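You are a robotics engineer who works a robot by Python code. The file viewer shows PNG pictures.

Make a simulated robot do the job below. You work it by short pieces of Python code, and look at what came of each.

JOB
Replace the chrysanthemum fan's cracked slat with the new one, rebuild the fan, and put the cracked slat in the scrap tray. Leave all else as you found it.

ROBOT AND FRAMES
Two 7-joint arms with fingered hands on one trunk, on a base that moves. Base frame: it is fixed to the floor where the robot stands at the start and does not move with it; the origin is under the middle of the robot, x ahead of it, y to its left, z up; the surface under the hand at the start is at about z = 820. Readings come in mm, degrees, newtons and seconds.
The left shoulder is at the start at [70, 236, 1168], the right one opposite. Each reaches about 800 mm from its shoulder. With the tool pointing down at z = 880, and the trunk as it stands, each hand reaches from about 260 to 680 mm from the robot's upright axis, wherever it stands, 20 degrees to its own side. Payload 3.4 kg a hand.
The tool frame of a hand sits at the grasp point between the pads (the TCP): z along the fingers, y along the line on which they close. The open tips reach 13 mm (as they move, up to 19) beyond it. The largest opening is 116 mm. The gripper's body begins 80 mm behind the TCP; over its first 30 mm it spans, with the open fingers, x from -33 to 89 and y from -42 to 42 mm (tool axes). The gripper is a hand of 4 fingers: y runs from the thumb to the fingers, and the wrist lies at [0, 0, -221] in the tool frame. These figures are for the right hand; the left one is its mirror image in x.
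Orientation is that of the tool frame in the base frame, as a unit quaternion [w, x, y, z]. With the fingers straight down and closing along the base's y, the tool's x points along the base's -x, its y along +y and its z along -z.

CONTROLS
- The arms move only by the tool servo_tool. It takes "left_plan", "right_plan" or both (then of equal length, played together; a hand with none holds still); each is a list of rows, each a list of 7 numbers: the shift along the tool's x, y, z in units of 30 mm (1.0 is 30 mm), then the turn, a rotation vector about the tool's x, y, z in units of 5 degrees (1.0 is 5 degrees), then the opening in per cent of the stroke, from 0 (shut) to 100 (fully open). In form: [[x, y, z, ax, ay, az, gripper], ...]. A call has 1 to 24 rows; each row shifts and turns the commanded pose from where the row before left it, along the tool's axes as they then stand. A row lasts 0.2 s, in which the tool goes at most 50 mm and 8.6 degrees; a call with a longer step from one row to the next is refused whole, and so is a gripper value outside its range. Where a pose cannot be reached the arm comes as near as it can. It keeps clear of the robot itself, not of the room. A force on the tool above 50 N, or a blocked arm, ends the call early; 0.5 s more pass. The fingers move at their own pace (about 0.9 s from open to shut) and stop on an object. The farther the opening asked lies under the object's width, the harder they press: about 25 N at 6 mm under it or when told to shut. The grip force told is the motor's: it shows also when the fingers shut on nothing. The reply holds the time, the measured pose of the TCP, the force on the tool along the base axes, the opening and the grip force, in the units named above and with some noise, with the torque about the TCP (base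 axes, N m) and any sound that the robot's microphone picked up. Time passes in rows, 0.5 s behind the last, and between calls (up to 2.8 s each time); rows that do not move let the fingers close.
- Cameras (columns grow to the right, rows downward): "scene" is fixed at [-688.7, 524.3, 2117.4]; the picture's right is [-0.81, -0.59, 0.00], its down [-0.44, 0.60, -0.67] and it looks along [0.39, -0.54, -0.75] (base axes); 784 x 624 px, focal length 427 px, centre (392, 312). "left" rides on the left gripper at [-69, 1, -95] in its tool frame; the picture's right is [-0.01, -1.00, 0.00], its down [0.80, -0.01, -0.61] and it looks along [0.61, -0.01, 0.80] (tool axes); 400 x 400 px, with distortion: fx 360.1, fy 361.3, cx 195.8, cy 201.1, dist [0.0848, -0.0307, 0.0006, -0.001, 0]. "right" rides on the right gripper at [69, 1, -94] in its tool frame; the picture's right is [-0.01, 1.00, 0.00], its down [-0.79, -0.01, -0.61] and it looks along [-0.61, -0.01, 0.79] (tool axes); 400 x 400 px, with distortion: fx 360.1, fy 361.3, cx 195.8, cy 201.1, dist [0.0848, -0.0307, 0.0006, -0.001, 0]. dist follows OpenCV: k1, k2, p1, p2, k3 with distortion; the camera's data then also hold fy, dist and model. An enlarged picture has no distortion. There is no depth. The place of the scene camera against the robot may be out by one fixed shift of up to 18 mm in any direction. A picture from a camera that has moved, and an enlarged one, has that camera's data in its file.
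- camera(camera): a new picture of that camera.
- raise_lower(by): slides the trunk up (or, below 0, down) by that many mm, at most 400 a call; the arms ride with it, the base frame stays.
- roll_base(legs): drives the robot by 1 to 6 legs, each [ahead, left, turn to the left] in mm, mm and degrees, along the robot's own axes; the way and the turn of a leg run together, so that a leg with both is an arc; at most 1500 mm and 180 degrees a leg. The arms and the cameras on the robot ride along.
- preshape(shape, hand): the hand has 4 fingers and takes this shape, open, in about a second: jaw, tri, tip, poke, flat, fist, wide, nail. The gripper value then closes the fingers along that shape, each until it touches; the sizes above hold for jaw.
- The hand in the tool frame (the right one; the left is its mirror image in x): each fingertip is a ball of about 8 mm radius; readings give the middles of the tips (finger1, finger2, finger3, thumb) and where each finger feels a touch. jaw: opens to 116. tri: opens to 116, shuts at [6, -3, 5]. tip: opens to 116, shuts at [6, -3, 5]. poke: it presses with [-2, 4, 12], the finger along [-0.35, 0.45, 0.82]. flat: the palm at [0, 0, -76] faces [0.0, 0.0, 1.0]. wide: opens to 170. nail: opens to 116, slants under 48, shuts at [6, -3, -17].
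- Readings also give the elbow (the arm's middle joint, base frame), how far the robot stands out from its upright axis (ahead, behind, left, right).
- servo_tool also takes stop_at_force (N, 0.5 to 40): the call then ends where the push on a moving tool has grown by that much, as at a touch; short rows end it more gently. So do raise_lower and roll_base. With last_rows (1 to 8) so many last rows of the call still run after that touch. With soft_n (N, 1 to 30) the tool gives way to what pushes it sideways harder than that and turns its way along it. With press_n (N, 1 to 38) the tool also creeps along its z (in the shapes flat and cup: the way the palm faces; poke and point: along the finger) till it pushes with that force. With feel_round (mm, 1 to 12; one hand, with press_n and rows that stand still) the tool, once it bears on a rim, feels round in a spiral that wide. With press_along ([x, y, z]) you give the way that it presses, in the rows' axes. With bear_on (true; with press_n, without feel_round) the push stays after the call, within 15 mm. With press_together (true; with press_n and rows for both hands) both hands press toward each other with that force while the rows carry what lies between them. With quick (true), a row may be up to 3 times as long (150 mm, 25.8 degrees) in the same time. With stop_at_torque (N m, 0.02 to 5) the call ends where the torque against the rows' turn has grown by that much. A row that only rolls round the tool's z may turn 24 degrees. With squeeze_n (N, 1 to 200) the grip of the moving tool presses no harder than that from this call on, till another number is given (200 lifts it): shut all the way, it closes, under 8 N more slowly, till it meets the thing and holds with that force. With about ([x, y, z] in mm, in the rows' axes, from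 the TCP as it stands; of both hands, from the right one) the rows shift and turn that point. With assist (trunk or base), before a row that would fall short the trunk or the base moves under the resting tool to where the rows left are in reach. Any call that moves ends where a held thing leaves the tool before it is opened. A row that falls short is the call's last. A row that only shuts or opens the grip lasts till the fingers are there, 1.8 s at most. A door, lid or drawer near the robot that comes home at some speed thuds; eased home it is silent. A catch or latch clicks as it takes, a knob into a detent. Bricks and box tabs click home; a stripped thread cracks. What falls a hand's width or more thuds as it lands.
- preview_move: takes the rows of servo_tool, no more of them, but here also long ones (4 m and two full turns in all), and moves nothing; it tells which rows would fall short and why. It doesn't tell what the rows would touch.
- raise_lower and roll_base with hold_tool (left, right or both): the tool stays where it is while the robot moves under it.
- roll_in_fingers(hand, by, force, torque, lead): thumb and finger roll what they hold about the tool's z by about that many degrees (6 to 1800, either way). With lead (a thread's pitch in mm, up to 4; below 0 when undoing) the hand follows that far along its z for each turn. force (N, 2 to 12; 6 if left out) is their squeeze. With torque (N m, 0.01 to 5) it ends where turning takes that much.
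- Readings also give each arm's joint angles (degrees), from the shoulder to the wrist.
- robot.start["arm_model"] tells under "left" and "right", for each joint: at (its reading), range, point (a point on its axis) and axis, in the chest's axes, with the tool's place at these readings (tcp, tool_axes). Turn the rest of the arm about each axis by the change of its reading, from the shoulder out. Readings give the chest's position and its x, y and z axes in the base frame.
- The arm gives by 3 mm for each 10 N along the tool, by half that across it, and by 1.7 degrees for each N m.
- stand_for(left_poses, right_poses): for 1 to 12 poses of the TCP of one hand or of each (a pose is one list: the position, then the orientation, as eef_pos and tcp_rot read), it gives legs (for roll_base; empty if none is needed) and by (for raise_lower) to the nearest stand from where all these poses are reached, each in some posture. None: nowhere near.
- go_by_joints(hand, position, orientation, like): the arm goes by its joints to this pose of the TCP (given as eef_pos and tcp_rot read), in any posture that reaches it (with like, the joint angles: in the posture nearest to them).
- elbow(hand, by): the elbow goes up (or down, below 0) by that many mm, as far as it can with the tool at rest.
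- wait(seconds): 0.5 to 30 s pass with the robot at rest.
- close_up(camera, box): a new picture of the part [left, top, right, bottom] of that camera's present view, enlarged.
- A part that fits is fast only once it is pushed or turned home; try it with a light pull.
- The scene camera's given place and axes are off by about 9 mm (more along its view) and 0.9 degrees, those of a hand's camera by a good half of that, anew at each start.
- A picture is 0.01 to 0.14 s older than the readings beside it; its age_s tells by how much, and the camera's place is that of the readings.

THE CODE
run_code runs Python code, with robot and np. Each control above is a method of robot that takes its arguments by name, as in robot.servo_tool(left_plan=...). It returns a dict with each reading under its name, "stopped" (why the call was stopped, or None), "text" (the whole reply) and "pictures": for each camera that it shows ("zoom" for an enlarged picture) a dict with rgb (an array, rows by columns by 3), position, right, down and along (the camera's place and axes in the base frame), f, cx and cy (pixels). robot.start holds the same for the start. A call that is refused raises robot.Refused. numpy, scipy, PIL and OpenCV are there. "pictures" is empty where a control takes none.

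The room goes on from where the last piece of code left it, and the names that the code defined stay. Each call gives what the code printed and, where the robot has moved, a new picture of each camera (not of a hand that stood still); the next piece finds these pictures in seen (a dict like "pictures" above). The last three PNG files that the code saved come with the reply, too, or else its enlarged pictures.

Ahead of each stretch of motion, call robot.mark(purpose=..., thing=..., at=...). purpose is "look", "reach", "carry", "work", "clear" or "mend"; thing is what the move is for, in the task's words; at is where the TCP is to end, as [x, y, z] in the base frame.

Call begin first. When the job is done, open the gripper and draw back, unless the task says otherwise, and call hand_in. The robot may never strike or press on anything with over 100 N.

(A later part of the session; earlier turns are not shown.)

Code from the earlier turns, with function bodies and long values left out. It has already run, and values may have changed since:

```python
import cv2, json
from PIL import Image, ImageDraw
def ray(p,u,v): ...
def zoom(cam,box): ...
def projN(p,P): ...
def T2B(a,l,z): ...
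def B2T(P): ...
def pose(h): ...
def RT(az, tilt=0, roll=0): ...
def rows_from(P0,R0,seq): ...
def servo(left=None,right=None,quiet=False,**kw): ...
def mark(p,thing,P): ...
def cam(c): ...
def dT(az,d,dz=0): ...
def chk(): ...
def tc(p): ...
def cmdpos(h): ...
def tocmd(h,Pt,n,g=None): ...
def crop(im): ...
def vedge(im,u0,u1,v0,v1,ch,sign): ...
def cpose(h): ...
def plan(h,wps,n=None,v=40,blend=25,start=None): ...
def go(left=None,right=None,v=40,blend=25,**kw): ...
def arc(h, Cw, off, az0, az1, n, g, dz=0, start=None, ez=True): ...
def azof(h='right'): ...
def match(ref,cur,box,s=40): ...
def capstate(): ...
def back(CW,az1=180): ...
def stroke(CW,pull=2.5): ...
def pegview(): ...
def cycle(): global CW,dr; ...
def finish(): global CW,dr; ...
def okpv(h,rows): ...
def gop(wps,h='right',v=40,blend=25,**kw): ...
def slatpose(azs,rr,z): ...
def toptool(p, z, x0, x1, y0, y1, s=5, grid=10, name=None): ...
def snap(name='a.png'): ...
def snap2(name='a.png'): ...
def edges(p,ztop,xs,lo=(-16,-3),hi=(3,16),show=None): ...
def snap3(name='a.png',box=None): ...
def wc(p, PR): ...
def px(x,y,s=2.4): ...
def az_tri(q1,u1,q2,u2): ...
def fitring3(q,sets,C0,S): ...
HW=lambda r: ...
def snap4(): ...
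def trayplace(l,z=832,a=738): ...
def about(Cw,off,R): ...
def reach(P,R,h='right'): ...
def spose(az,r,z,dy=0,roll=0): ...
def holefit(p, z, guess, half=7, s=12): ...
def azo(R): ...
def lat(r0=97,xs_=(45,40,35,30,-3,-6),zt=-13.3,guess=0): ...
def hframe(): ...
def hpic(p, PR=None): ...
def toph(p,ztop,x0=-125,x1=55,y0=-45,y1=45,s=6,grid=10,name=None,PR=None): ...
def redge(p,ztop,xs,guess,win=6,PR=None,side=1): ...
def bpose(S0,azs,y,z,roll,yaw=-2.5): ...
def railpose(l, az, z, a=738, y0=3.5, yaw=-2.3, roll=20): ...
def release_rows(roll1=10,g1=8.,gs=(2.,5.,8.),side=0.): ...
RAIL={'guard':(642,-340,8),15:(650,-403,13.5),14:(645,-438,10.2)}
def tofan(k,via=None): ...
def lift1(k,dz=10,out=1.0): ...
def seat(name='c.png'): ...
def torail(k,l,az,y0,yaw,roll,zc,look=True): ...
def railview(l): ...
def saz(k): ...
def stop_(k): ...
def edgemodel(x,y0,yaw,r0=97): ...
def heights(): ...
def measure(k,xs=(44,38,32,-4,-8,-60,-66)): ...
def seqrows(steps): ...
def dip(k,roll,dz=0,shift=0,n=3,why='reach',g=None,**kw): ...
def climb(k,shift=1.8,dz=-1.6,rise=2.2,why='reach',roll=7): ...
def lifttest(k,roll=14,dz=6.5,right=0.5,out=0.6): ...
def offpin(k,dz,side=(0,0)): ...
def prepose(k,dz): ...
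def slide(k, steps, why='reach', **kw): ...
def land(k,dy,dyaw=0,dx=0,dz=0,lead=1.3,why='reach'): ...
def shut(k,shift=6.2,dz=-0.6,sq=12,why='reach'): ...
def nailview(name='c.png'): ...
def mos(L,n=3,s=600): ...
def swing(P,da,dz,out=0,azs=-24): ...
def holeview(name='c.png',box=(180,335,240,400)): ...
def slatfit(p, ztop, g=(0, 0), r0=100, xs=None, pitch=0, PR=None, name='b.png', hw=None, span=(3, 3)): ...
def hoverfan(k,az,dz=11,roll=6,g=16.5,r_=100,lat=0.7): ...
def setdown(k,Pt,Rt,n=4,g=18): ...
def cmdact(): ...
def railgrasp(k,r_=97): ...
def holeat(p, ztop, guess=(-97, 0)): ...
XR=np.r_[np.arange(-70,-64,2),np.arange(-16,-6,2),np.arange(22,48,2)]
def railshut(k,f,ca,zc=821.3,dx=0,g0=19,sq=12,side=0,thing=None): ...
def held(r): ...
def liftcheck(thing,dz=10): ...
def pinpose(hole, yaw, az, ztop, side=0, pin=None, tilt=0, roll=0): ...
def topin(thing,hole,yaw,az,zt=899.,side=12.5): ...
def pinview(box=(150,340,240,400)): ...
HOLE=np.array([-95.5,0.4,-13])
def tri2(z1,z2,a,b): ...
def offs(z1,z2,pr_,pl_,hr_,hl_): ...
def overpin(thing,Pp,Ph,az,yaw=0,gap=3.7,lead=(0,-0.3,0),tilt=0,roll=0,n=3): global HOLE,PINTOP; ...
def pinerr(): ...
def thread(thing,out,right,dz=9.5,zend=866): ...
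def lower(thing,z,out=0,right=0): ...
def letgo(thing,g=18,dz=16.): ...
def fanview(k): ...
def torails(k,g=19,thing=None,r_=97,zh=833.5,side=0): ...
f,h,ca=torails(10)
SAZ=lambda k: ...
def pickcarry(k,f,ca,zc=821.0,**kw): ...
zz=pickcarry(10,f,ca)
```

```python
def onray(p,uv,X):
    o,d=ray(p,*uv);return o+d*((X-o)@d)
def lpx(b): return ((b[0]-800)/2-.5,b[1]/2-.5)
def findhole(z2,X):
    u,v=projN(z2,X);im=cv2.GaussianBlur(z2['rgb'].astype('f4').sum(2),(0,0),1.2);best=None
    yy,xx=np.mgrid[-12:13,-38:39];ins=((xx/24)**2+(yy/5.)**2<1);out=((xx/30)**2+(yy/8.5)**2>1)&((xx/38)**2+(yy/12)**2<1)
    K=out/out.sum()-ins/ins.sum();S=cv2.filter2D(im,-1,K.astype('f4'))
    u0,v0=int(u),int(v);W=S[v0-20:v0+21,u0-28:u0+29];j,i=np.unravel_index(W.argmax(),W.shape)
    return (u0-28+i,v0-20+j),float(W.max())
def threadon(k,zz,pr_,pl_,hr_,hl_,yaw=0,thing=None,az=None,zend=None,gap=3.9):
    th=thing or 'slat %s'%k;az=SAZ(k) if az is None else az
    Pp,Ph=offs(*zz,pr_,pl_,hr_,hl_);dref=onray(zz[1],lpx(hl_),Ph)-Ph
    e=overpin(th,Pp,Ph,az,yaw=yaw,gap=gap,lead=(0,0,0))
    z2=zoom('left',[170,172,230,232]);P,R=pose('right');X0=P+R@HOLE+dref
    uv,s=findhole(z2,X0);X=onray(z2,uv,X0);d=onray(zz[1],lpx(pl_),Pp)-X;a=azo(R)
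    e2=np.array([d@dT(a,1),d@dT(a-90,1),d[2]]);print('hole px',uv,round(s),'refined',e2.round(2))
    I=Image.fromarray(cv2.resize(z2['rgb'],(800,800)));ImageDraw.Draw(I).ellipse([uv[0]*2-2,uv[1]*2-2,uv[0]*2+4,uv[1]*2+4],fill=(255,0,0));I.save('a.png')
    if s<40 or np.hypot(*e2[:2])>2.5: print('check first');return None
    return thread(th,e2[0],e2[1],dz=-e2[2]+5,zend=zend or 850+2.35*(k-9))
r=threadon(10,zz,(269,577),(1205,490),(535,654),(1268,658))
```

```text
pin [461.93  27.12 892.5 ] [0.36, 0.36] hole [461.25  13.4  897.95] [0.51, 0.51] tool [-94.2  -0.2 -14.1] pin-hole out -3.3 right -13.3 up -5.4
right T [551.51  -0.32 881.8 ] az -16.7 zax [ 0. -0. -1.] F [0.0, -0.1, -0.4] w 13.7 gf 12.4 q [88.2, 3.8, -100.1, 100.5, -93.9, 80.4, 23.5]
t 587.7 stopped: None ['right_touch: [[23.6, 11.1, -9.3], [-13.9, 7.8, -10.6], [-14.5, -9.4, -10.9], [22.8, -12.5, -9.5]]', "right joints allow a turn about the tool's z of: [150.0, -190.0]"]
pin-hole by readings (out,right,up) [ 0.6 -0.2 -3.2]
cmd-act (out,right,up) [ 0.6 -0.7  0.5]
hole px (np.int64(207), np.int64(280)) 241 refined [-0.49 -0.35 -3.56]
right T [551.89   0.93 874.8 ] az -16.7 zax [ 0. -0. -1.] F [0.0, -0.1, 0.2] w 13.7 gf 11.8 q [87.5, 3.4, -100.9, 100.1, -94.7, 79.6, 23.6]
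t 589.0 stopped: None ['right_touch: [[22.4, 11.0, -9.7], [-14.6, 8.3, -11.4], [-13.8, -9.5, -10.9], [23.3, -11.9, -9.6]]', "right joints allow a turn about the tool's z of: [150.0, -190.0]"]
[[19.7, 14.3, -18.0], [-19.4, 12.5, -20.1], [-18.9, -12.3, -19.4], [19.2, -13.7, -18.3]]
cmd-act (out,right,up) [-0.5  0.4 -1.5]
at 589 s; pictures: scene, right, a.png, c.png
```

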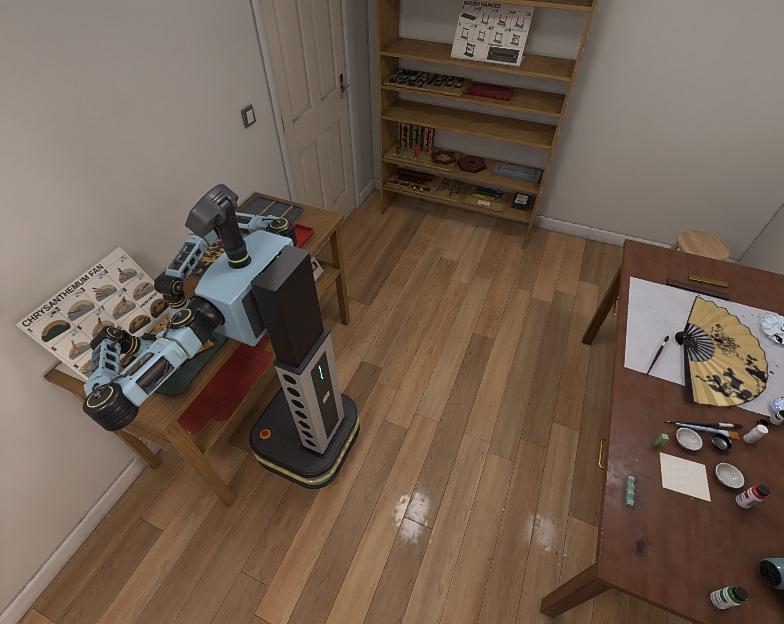

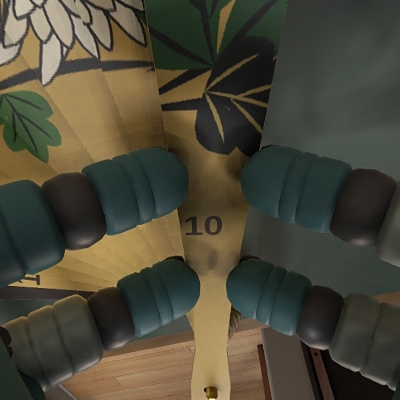

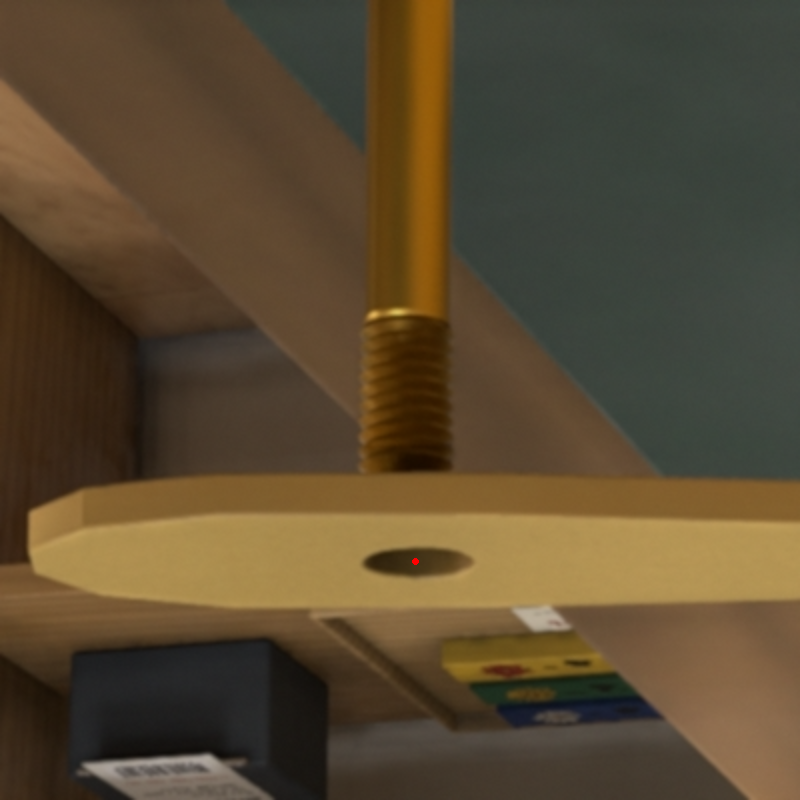

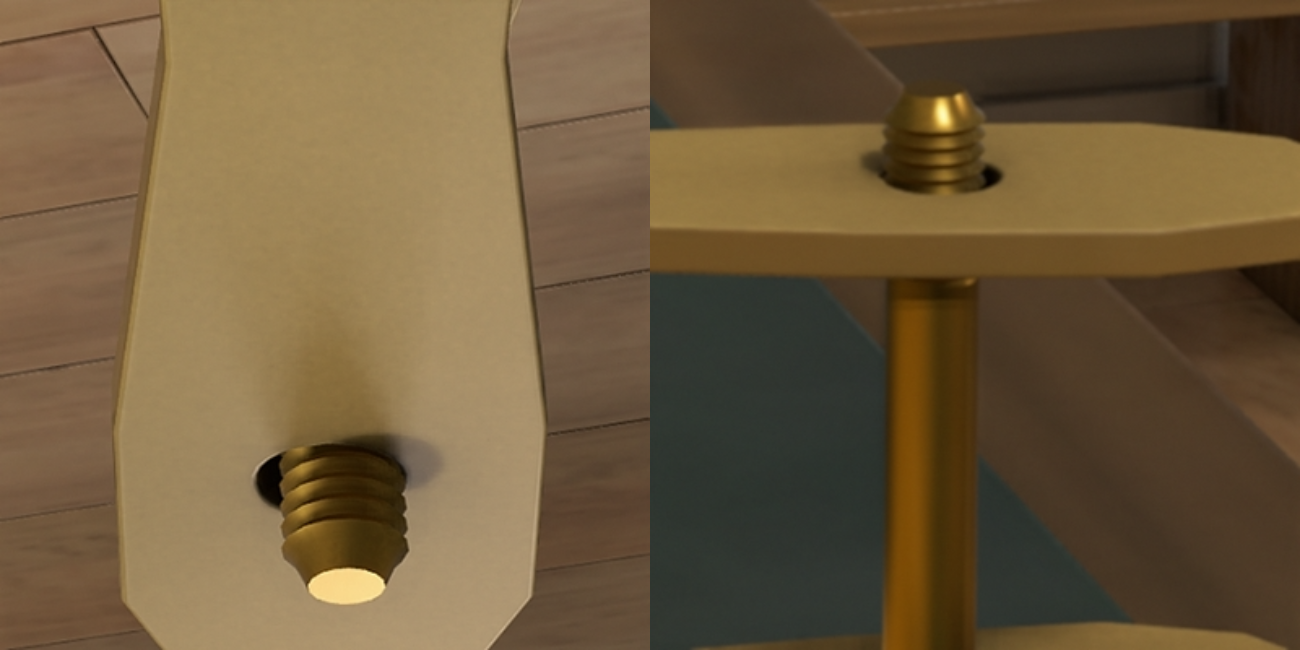

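```python
def seatit(k,out=0,right=0,thing=None,z=None):
    th=thing or 'slat %s'%k;z0=zoom('right',[140,110,300,290])['rgb']
    r=lower(th,z or 849.0+2.35*(k-9),out,right);z1=zoom('right',[140,110,300,290])['rgb'];m=match(z0,z1,(135,200,235,310),30);print('shift in the fingers',m)
    holeview(box=(180,350,240,400))
    if r['stopped'] or np.abs(m[0]).max()>4: print('met something');fanview(k);return False
    letgo(th);fanview(k);return True
ok=seatit(10,out=0.4,right=0.5)
```

```text
right T [551.82   0.13 850.9 ] az -16.7 zax [ 0. -0. -1.] F [0.1, 0.8, -0.1] w 13.7 gf 11.6 q [85.4, 2.9, -103.2, 98.8, -96.9, 77.5, 23.4]
t 590.5 stopped: None ['right_touch: [[23.1, 11.3, -9.6], [-13.7, 8.4, -11.2], [-13.4, -9.0, -10.8], [22.8, -12.5, -10.2]]', "right joints allow a turn about the tool's z of: [150.0, -190.0]"]
[[19.7, 14.3, -18.0], [-19.4, 12.5, -20.1], [-18.9, -12.3, -19.4], [19.2, -13.7, -18.3]]
cmd-act (out,right,up) [-0.1 -0.2  0.4]
shift in the fingers (array([-0.02, -0.15]), 0.9804878830909729)
right T [551.93  -0.31 867.7 ] az -16.7 zax [ 0. -0. -1.] F [0.5, 0.1, -0.2] w 21.8 gf 0.0 q [86.9, 3.7, -101.6, 100.2, -95.5, 79.0, 23.6]
t 592.4 stopped: None ["right joints allow a turn about the tool's z of: [150.0, -190.0]"]
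at 592 s; pictures: scene, right, c.png, b.png, a.png
```

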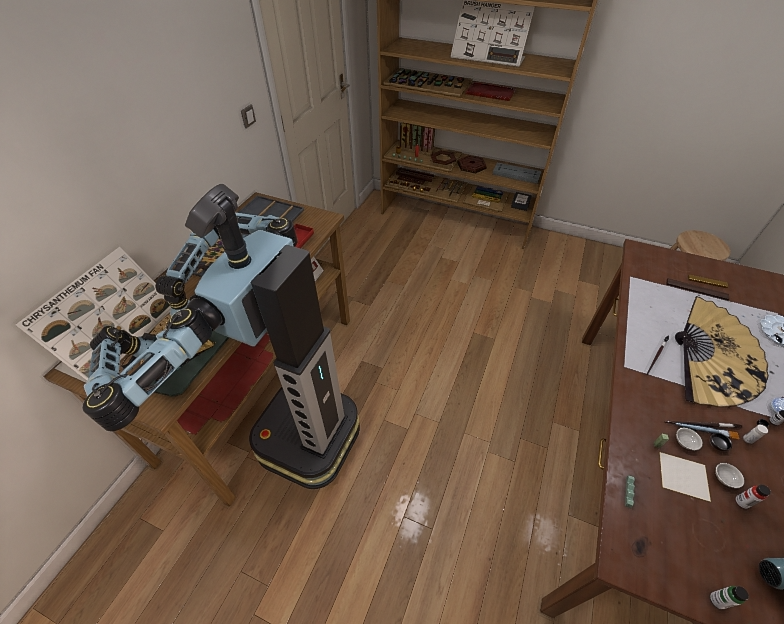

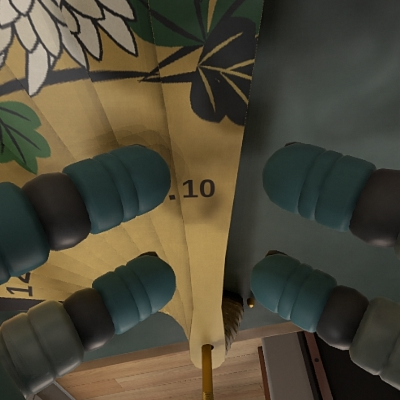

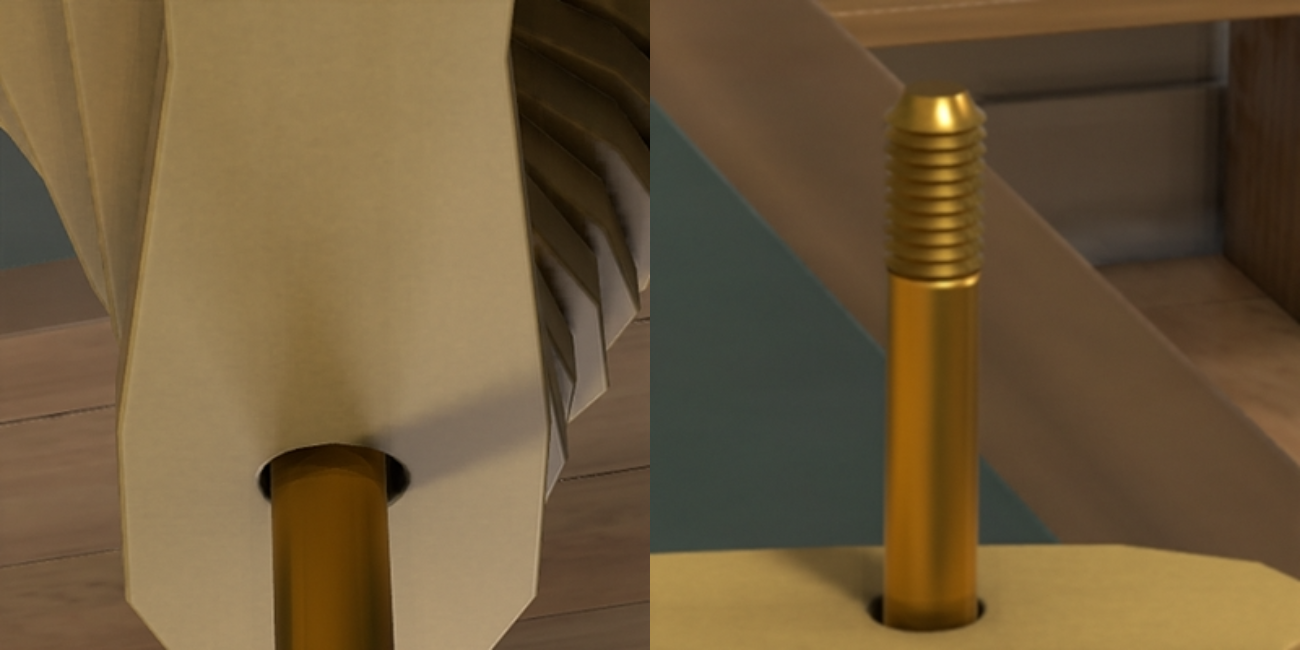

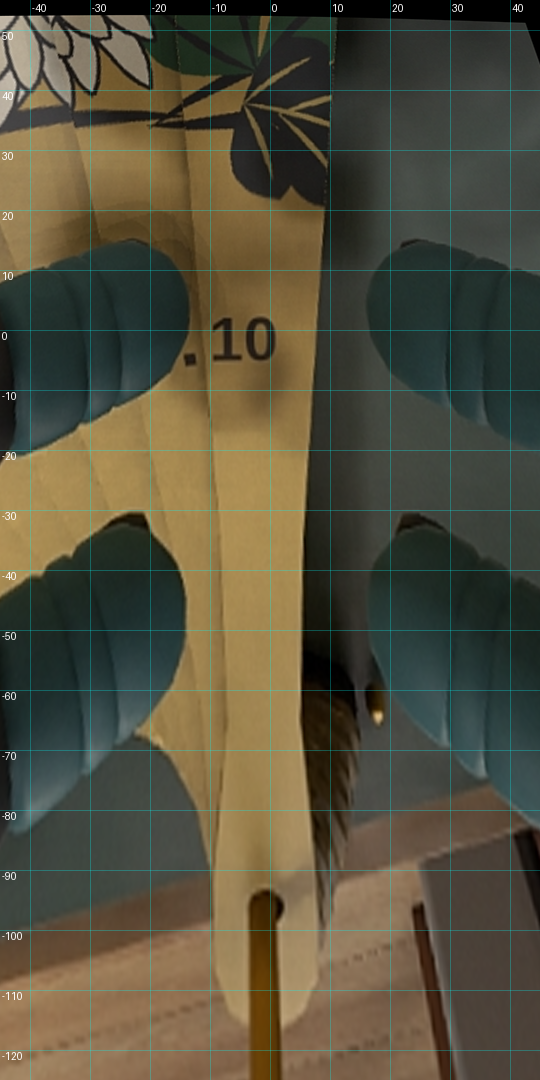

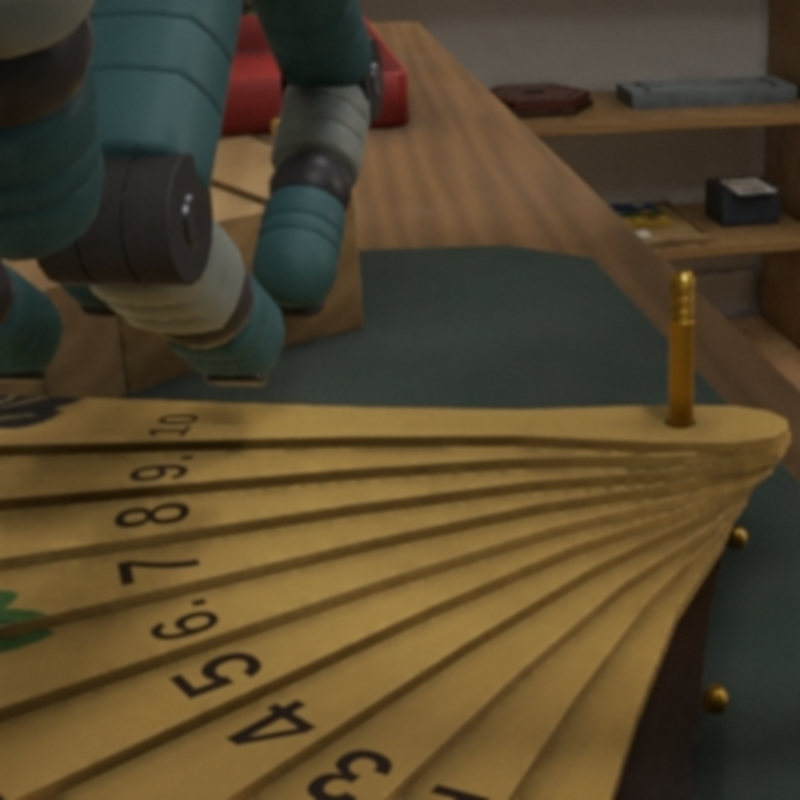

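```python
RAIL[11]=(644.3,-536.8,1.7)
f,h,ca=torails(11)
```

```text
right T [ 744.04 -534.89  832.3 ] az 2.0 zax [-0.01 -0.   -1.  ] F [0.5, 0.0, -0.4] w 21.4 gf 0.1 q [81.6, 56.7, -99.8, 60.9, -85.7, 73.4, -88.7]
t 596.6 stopped: None ["right joints allow a turn about the tool's z of: [260.0, -80.0]"]
[[19.0, 19.3, -17.1], [-19.1, 19.5, -18.8], [-19.2, -18.4, -18.2], [19.6, -19.8, -17.6]]
centre y0 0.45 yaw 0.28 width scale 0.970 score 60
hole x -98.9 y -0.1 area 26
cmd-act (out,right,up) [-0.4 -1.7  1.3]
at 597 s; pictures: scene, right, b.png
```

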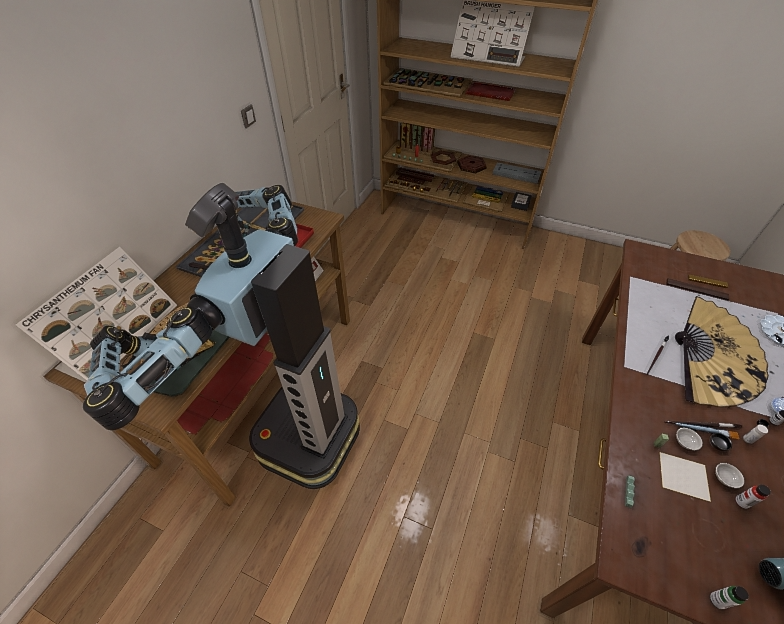

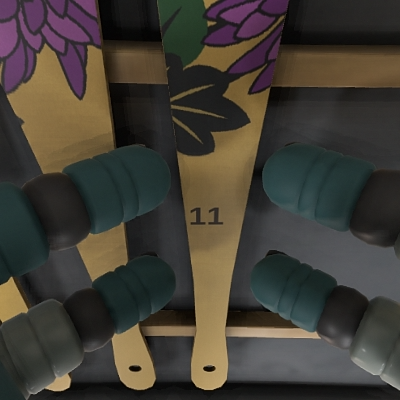

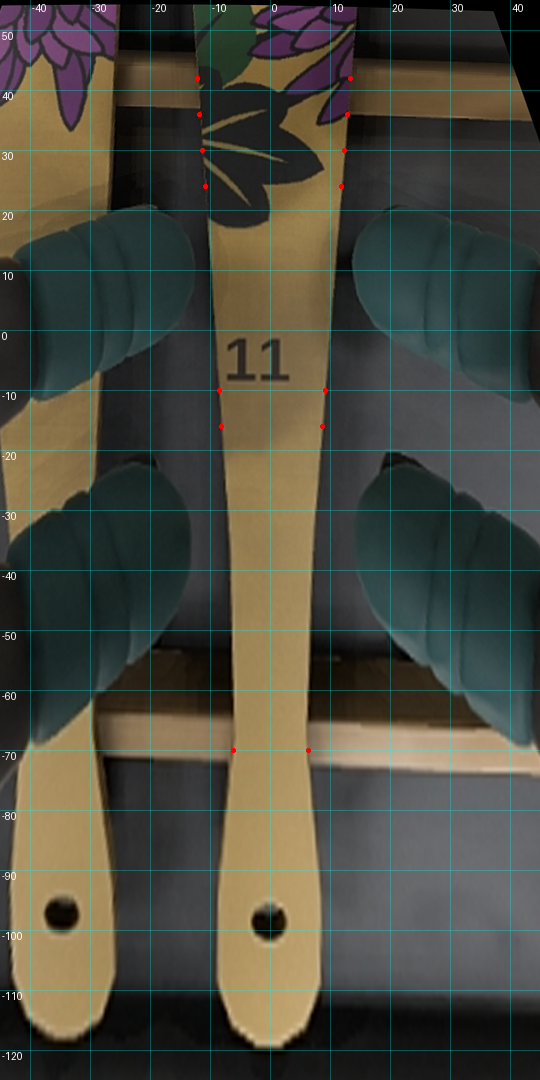

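```python
zz=pickcarry(11,f,ca,side=2.0,dx=-2)
```

```text
right T [ 742.92 -539.87  822.6 ] az 1.4 zax [ 0.01 -0.   -1.  ] F [0.2, -0.2, 5.9] w 14.2 gf 11.8 q [81.6, 56.6, -102.3, 60.3, -84.6, 70.6, -88.6]
t 599.2 stopped: None ['right_touch: [[21.2, 11.1, -11.0], [-15.0, 9.2, -12.3], [-14.6, -8.7, -12.5], [21.5, -11.5, -12.0]]', "right joints allow a turn about the tool's z of: [260.0, -80.0]"]
[[19.6, 13.6, -17.9], [-18.8, 12.4, -19.7], [-18.3, -11.7, -19.5], [19.8, -14.6, -19.7]]
tips (y,z): [(13.5, 840.7), (12.3, 842.3), (-11.8, 841.9), (-14.7, 842.3)]
cmd-act (out,right,up) [-1.3 -2.9 -1.3]
right T [ 742.97 -537.83  831.5 ] az 1.4 zax [ 0. -0. -1.] F [0.1, 0.3, -1.2] w 12.5 gf 12.2 q [82.7, 57.4, -102.0, 61.6, -85.0, 71.8, -88.0]
t 600.4 stopped: None ['right_touch: [[21.3, 11.3, -11.2], [-14.6, 8.4, -10.3], [-14.1, -7.7, -10.6], [21.1, -10.9, -11.6]]', "right joints allow a turn about the tool's z of: [260.0, -80.0]"]
[[18.2, 13.8, -17.9], [-18.2, 11.5, -18.7], [-18.4, -11.5, -19.2], [19.4, -14.1, -18.3]] (array([ 2.38, -4.14]), 0.9762861132621765)
hole x -97.6 y 0.3 area 27
right T [541.34 -26.12 887.  ] az -24.9 zax [ 0. -0. -1.] F [-1.1, -1.1, -0.3] w 12.1 gf 11.5 q [89.8, 9.1, -100.8, 107.8, -93.7, 79.6, 33.3]
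t 604.5 stopped: None ['right_touch: [[21.4, 10.5, -10.0], [-14.1, 8.9, -9.8], [-14.9, -8.9, -10.8], [20.3, -11.0, -10.1]]', "right joints allow a turn about the tool's z of: [140.0, -200.0]"]
[[18.2, 13.8, -17.9], [-18.2, 11.5, -18.7], [-18.0, -11.4, -18.5], [19.4, -14.1, -18.3]]
cmd-act (out,right,up) [ 0.9  0.1 -0.9]
at 604 s; pictures: scene, right, a.png, c.png
```

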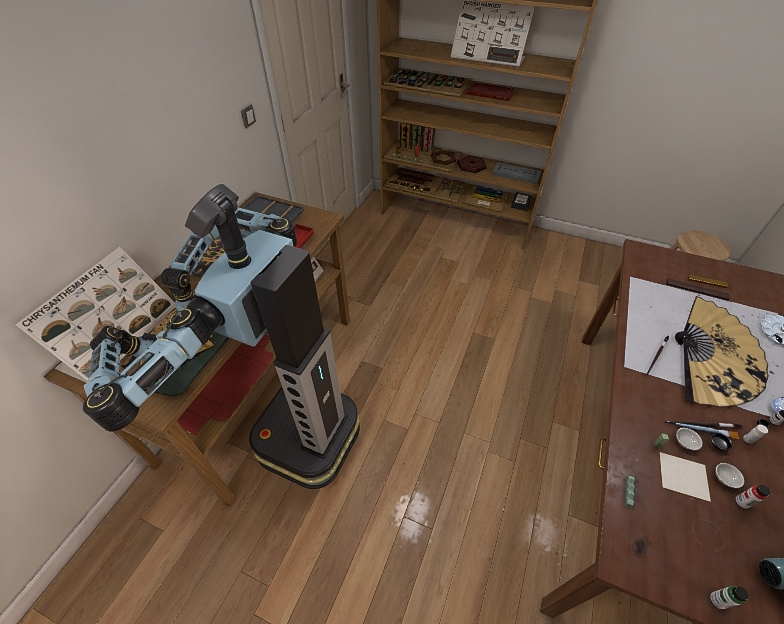

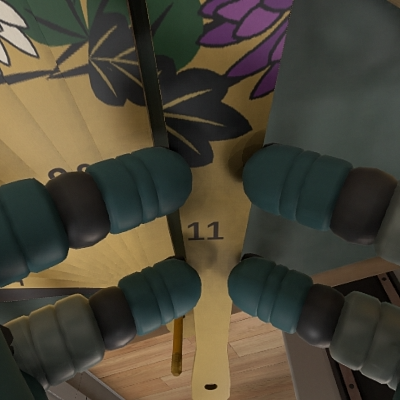

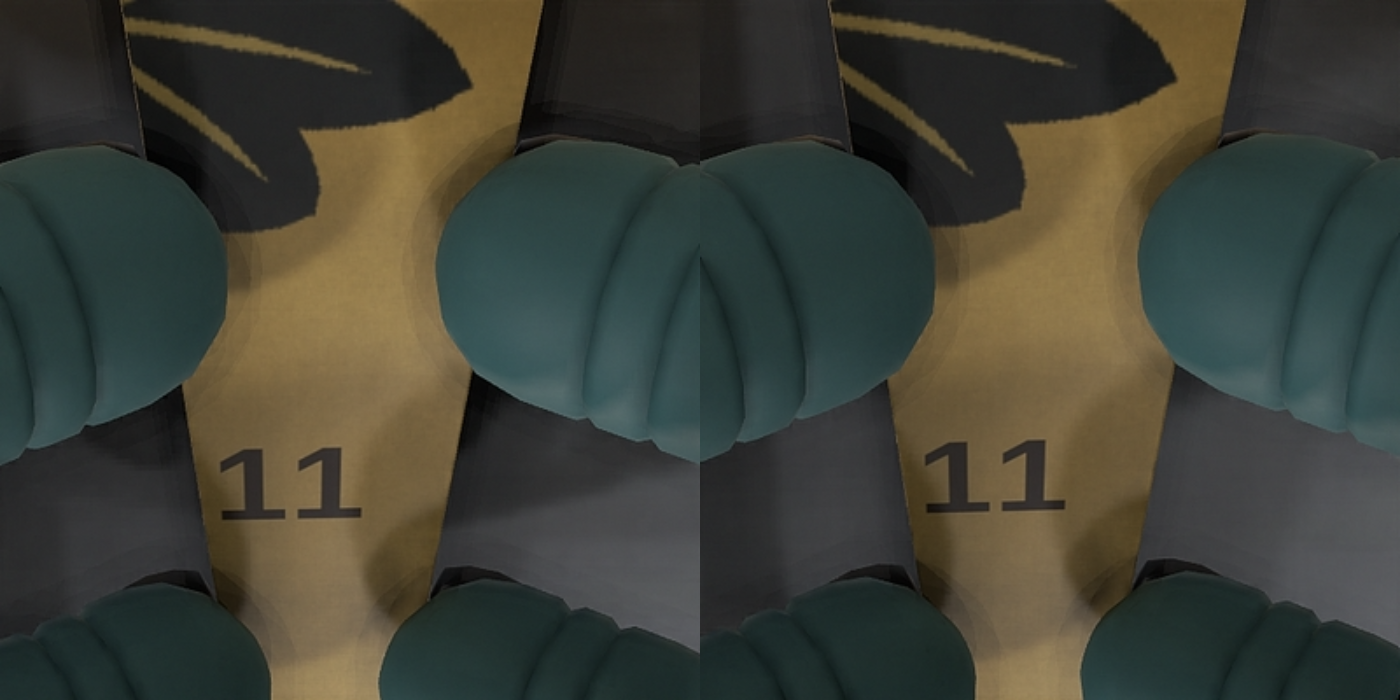

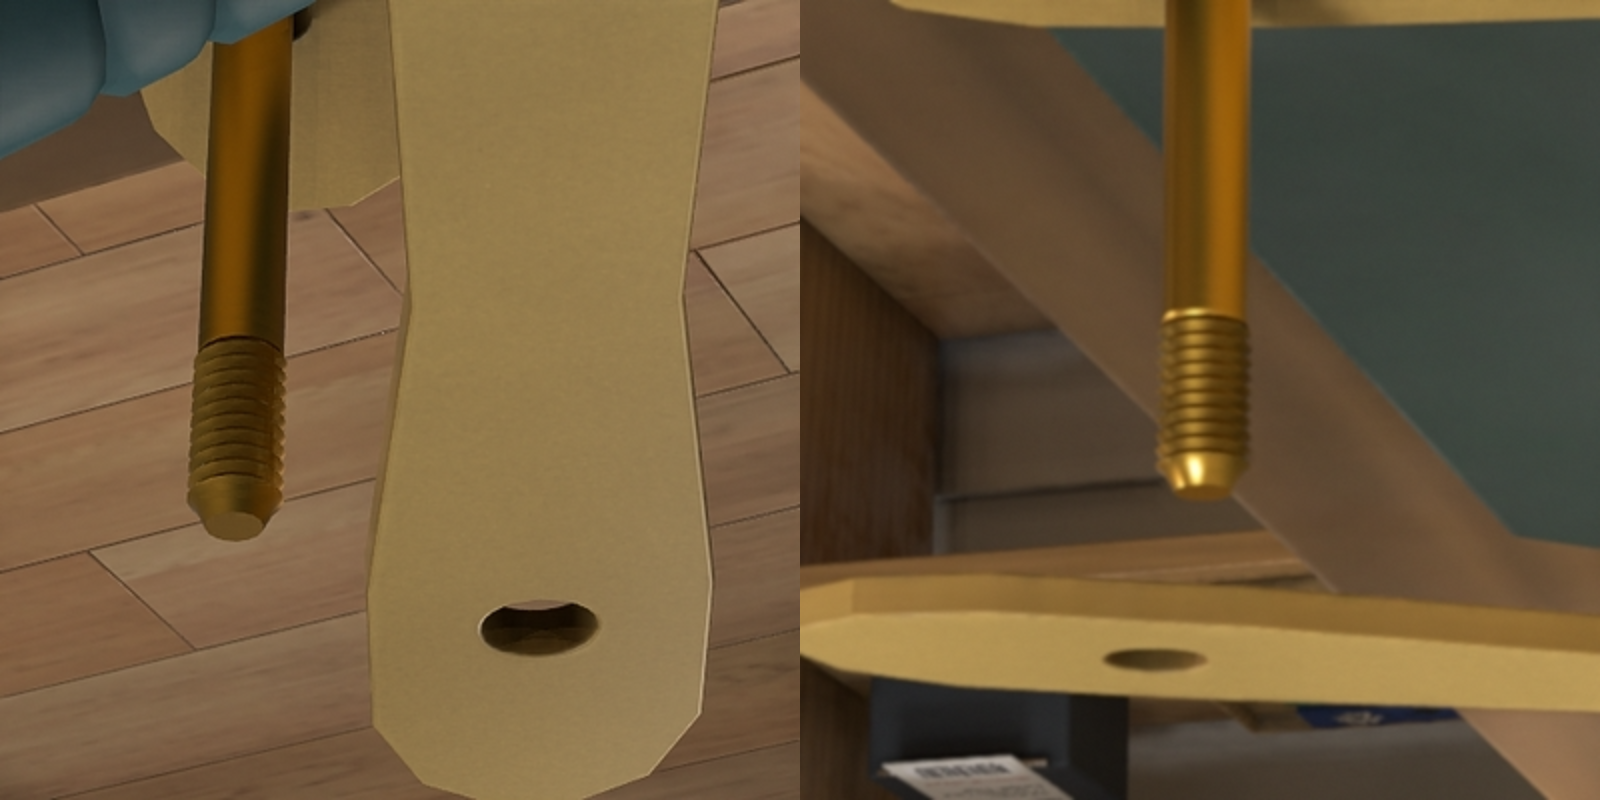

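```python
r=threadon(11,zz,(235,526),(1202,491),(539,628),(1156,659))
```

```text
pin [461.52  28.07 893.27] [1.23, 1.23] hole [454.73  14.28 898.27] [1.43, 1.43] tool [-95.6  -0.2 -11.3] pin-hole out 0.4 right -15.4 up -5.0
right T [547.14 -13.48 884.3 ] az -25.2 zax [ 0. -0. -1.] F [0.3, 0.1, -0.5] w 12.1 gf 11.7 q [89.4, 6.6, -100.4, 104.2, -93.3, 79.9, 32.8]
t 605.4 stopped: None ['right_touch: [[21.2, 11.6, -9.8], [-14.8, 9.0, -9.9], [-14.5, -9.1, -11.2], [20.9, -11.3, -11.0]]', "right joints allow a turn about the tool's z of: [140.0, -200.0]"]
pin-hole by readings (out,right,up) [ 0.4 -0.9 -2.3]
cmd-act (out,right,up) [ 0.3 -0.9  0.9]
hole px (np.int64(188), np.int64(287)) 79 refined [ 1.13 -1.54 -4.01]
right T [550.4  -13.08 876.2 ] az -25.2 zax [-0.  0. -1.] F [0.3, -0.4, 0.8] w 12.0 gf 11.9 q [88.5, 6.1, -101.4, 103.3, -94.2, 79.0, 32.4]
t 606.7 stopped: None ['right_touch: [[21.0, 11.2, -10.4], [-14.0, 9.1, -9.4], [-13.7, -8.1, -11.3], [20.9, -10.9, -10.8]]', "right joints allow a turn about the tool's z of: [140.0, -200.0]"]
[[18.2, 13.8, -17.9], [-18.2, 11.5, -18.7], [-18.0, -11.4, -18.5], [18.8, -12.6, -17.9]]
cmd-act (out,right,up) [-1.1 -0.9  0.1]
at 607 s; pictures: scene, right, a.png, c.png
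```

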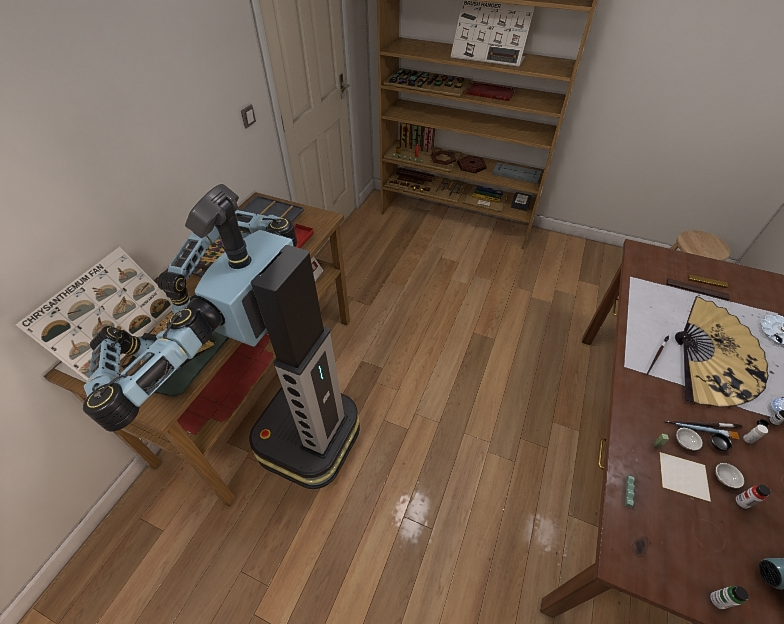

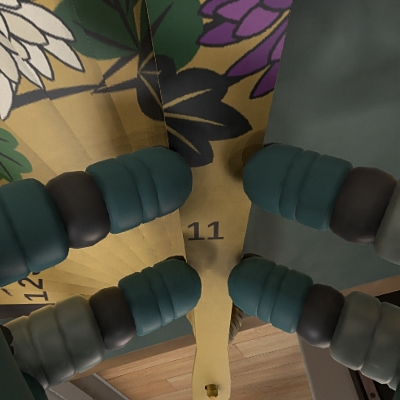

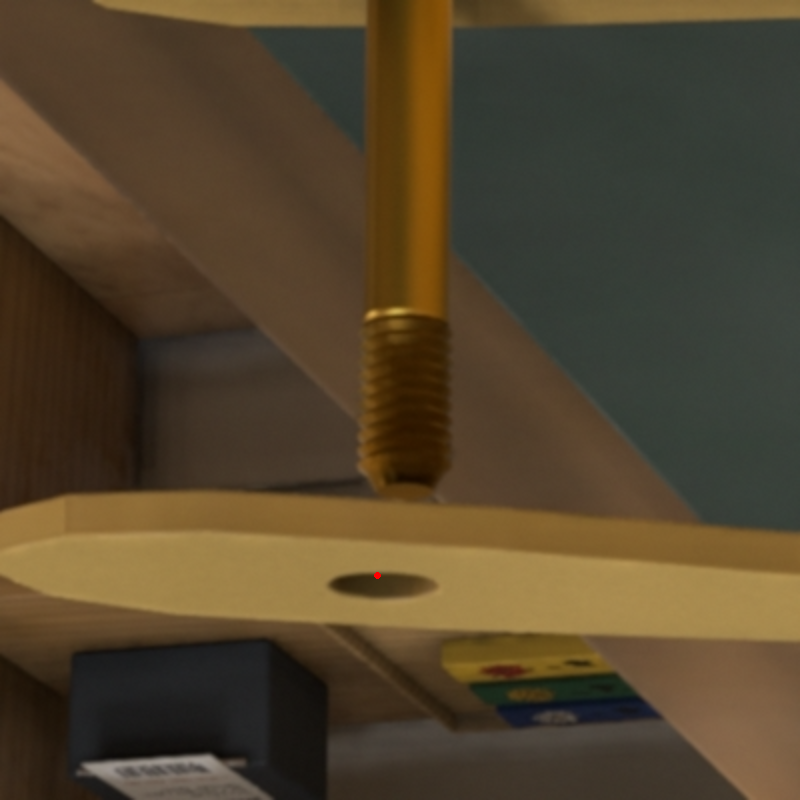

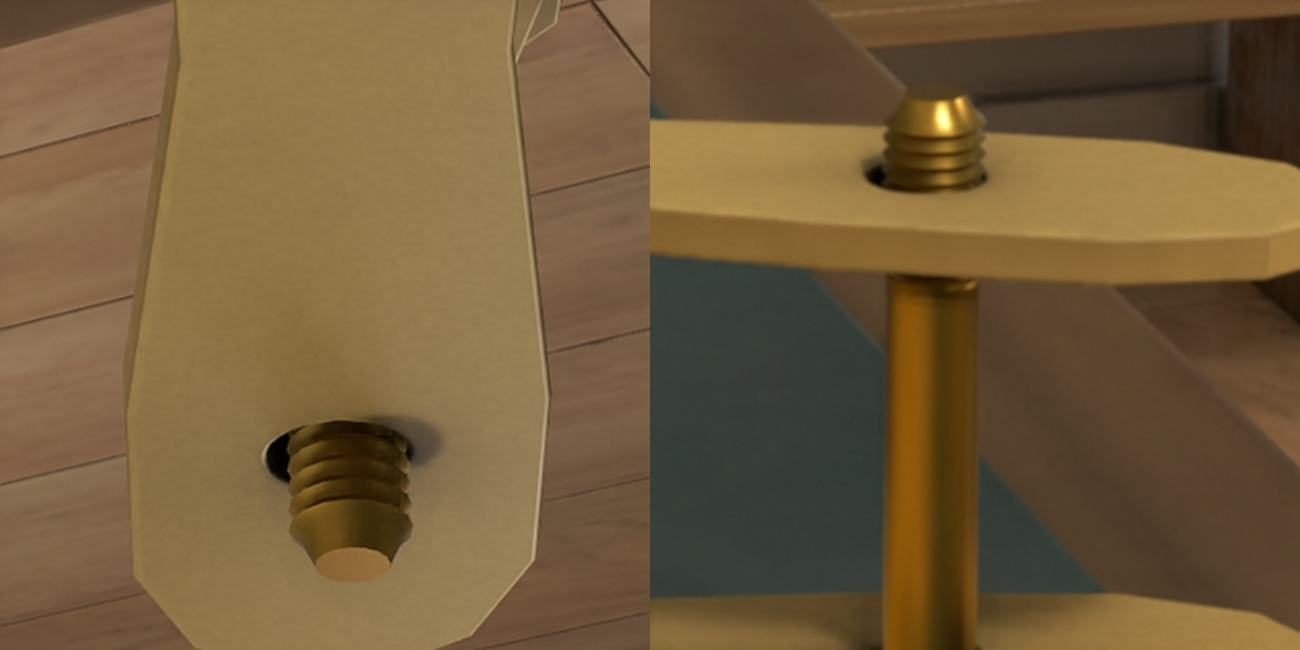

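```python
def findhole(z2,X):
    u,v=projN(z2,X);im=cv2.GaussianBlur(z2['rgb'].astype('f4').sum(2),(0,0),1.2)
    yy,xx=np.mgrid[-12:13,-38:39];ins=((xx/24)**2+(yy/5.)**2<1);out=((xx/30)**2+(yy/8.5)**2>1)&((xx/38)**2+(yy/12)**2<1)
    K=out/out.sum()-ins/ins.sum();S=cv2.filter2D(im,-1,K.astype('f4'))
    u0,v0=int(u),int(v);W=S[v0-32:v0+33,u0-32:u0+33];j,i=np.unravel_index(W.argmax(),W.shape)
    return (u0-32+i,v0-32+j),float(W.max())
ok=seatit(11,out=-0.2,right=0.9)
```

```text
right T [549.56 -12.28 855.  ] az -25.2 zax [ 0.  0. -1.] F [-0.1, 0.1, 0.3] w 12.0 gf 12.0 q [86.6, 5.8, -103.5, 102.2, -96.5, 77.0, 32.3]
t 608.2 stopped: None ['right_touch: [[21.3, 10.3, -9.7], [-14.2, 9.6, -9.9], [-14.5, -8.0, -11.1], [20.7, -10.8, -11.4]]', "right joints allow a turn about the tool's z of: [140.0, -200.0]"]
[[18.2, 13.8, -17.9], [-18.2, 11.5, -18.7], [-18.0, -11.4, -18.5], [18.8, -12.6, -17.9]]
cmd-act (out,right,up) [-0.3  0.6 -0.7]
shift in the fingers (array([-0.13, -0.3 ]), 0.9842027425765991)
right T [549.86 -12.76 870.3 ] az -25.2 zax [ 0.  0. -1.] F [-0.3, 0.0, 0.1] w 21.9 gf 0.0 q [88.0, 6.1, -101.9, 103.2, -95.0, 78.5, 32.6]
t 610.2 stopped: None ["right joints allow a turn about the tool's z of: [140.0, -200.0]"]
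at 610 s; pictures: scene, right, c.png, b.png, a.png
```

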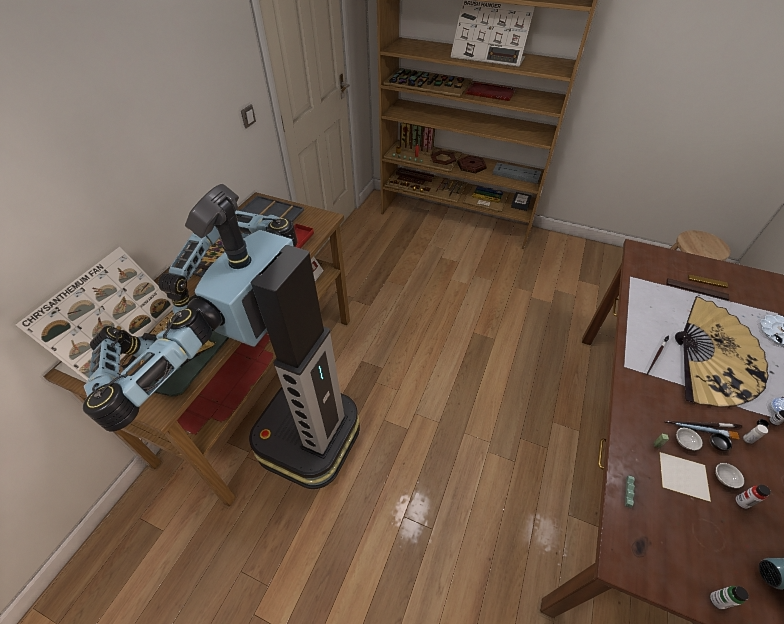

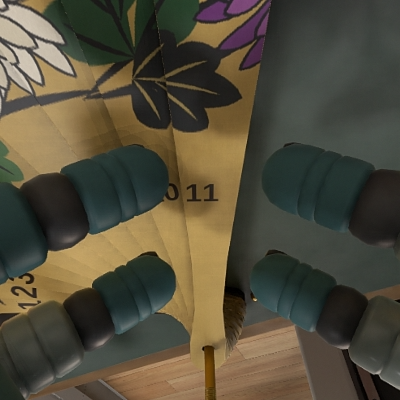

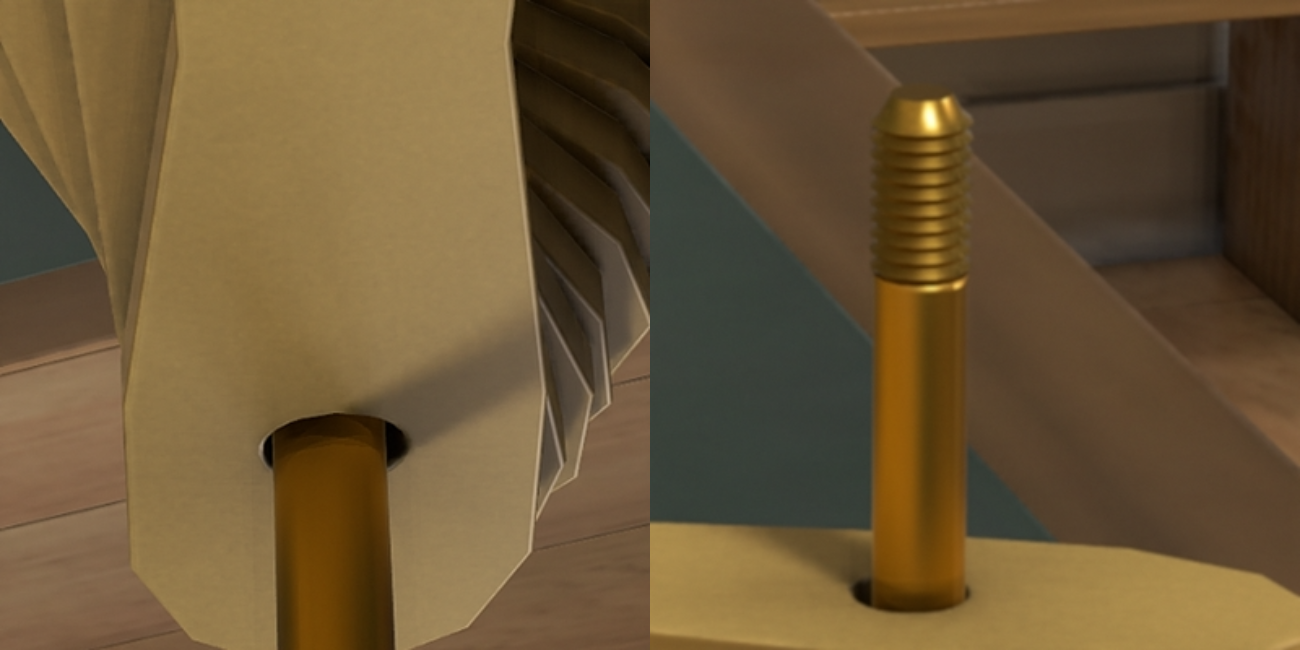

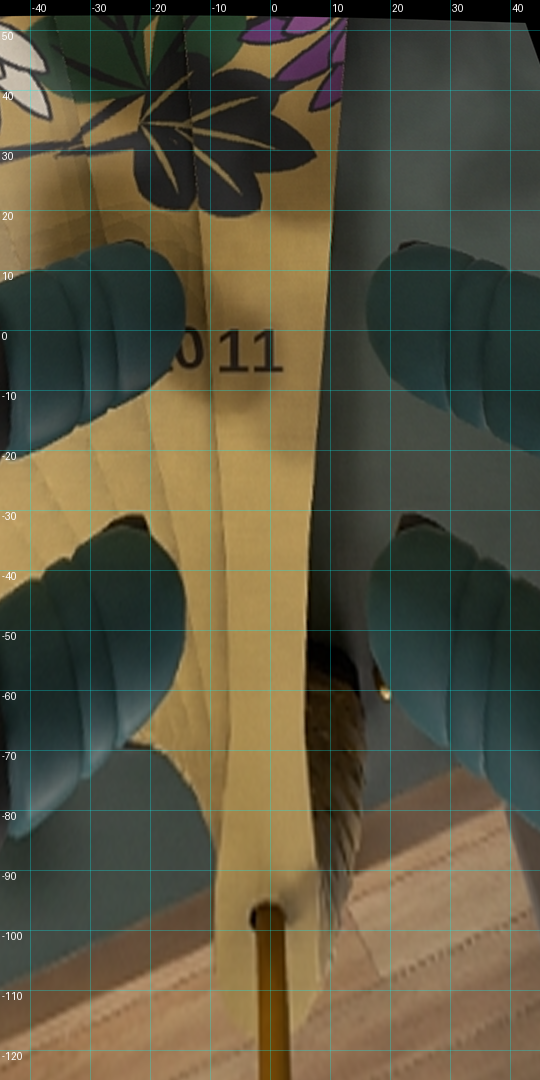

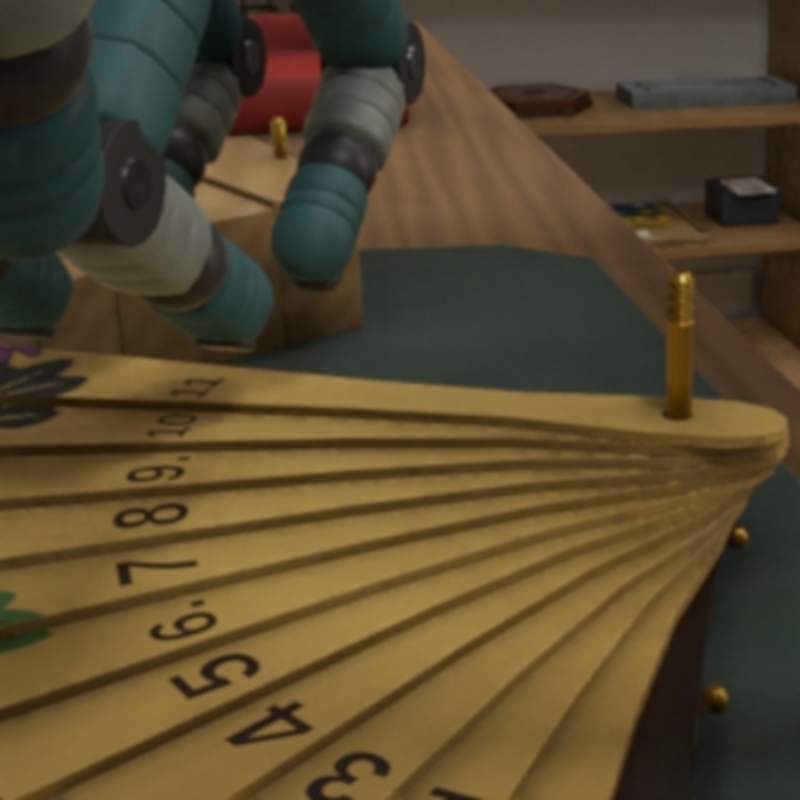

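```python
RAIL[12]=(644.7,-502.8,3.9);PIN4=T2B(462.2,27.6,0)
f,h,ca=torails(12)
```

```text
right T [ 741.06 -496.41  834.6 ] az 3.6 zax [-0. -0. -1.] F [-0.3, -0.4, 0.0] w 21.9 gf 0.0 q [83.3, 57.3, -101.8, 69.4, -87.4, 72.5, -82.0]
t 614.6 stopped: None ["right joints allow a turn about the tool's z of: [250.0, -90.0]"]
[[19.0, 19.3, -17.8], [-18.7, 18.3, -17.4], [-18.7, -18.8, -17.4], [18.7, -18.9, -17.4]]
centre y0 2.36 yaw -0.22 width scale 0.987 score 84
hole x -99.4 y 2.6 area 27
cmd-act (out,right,up) [ 0.6  0.2 -0.8]
at 615 s; pictures: scene, right, b.png
```

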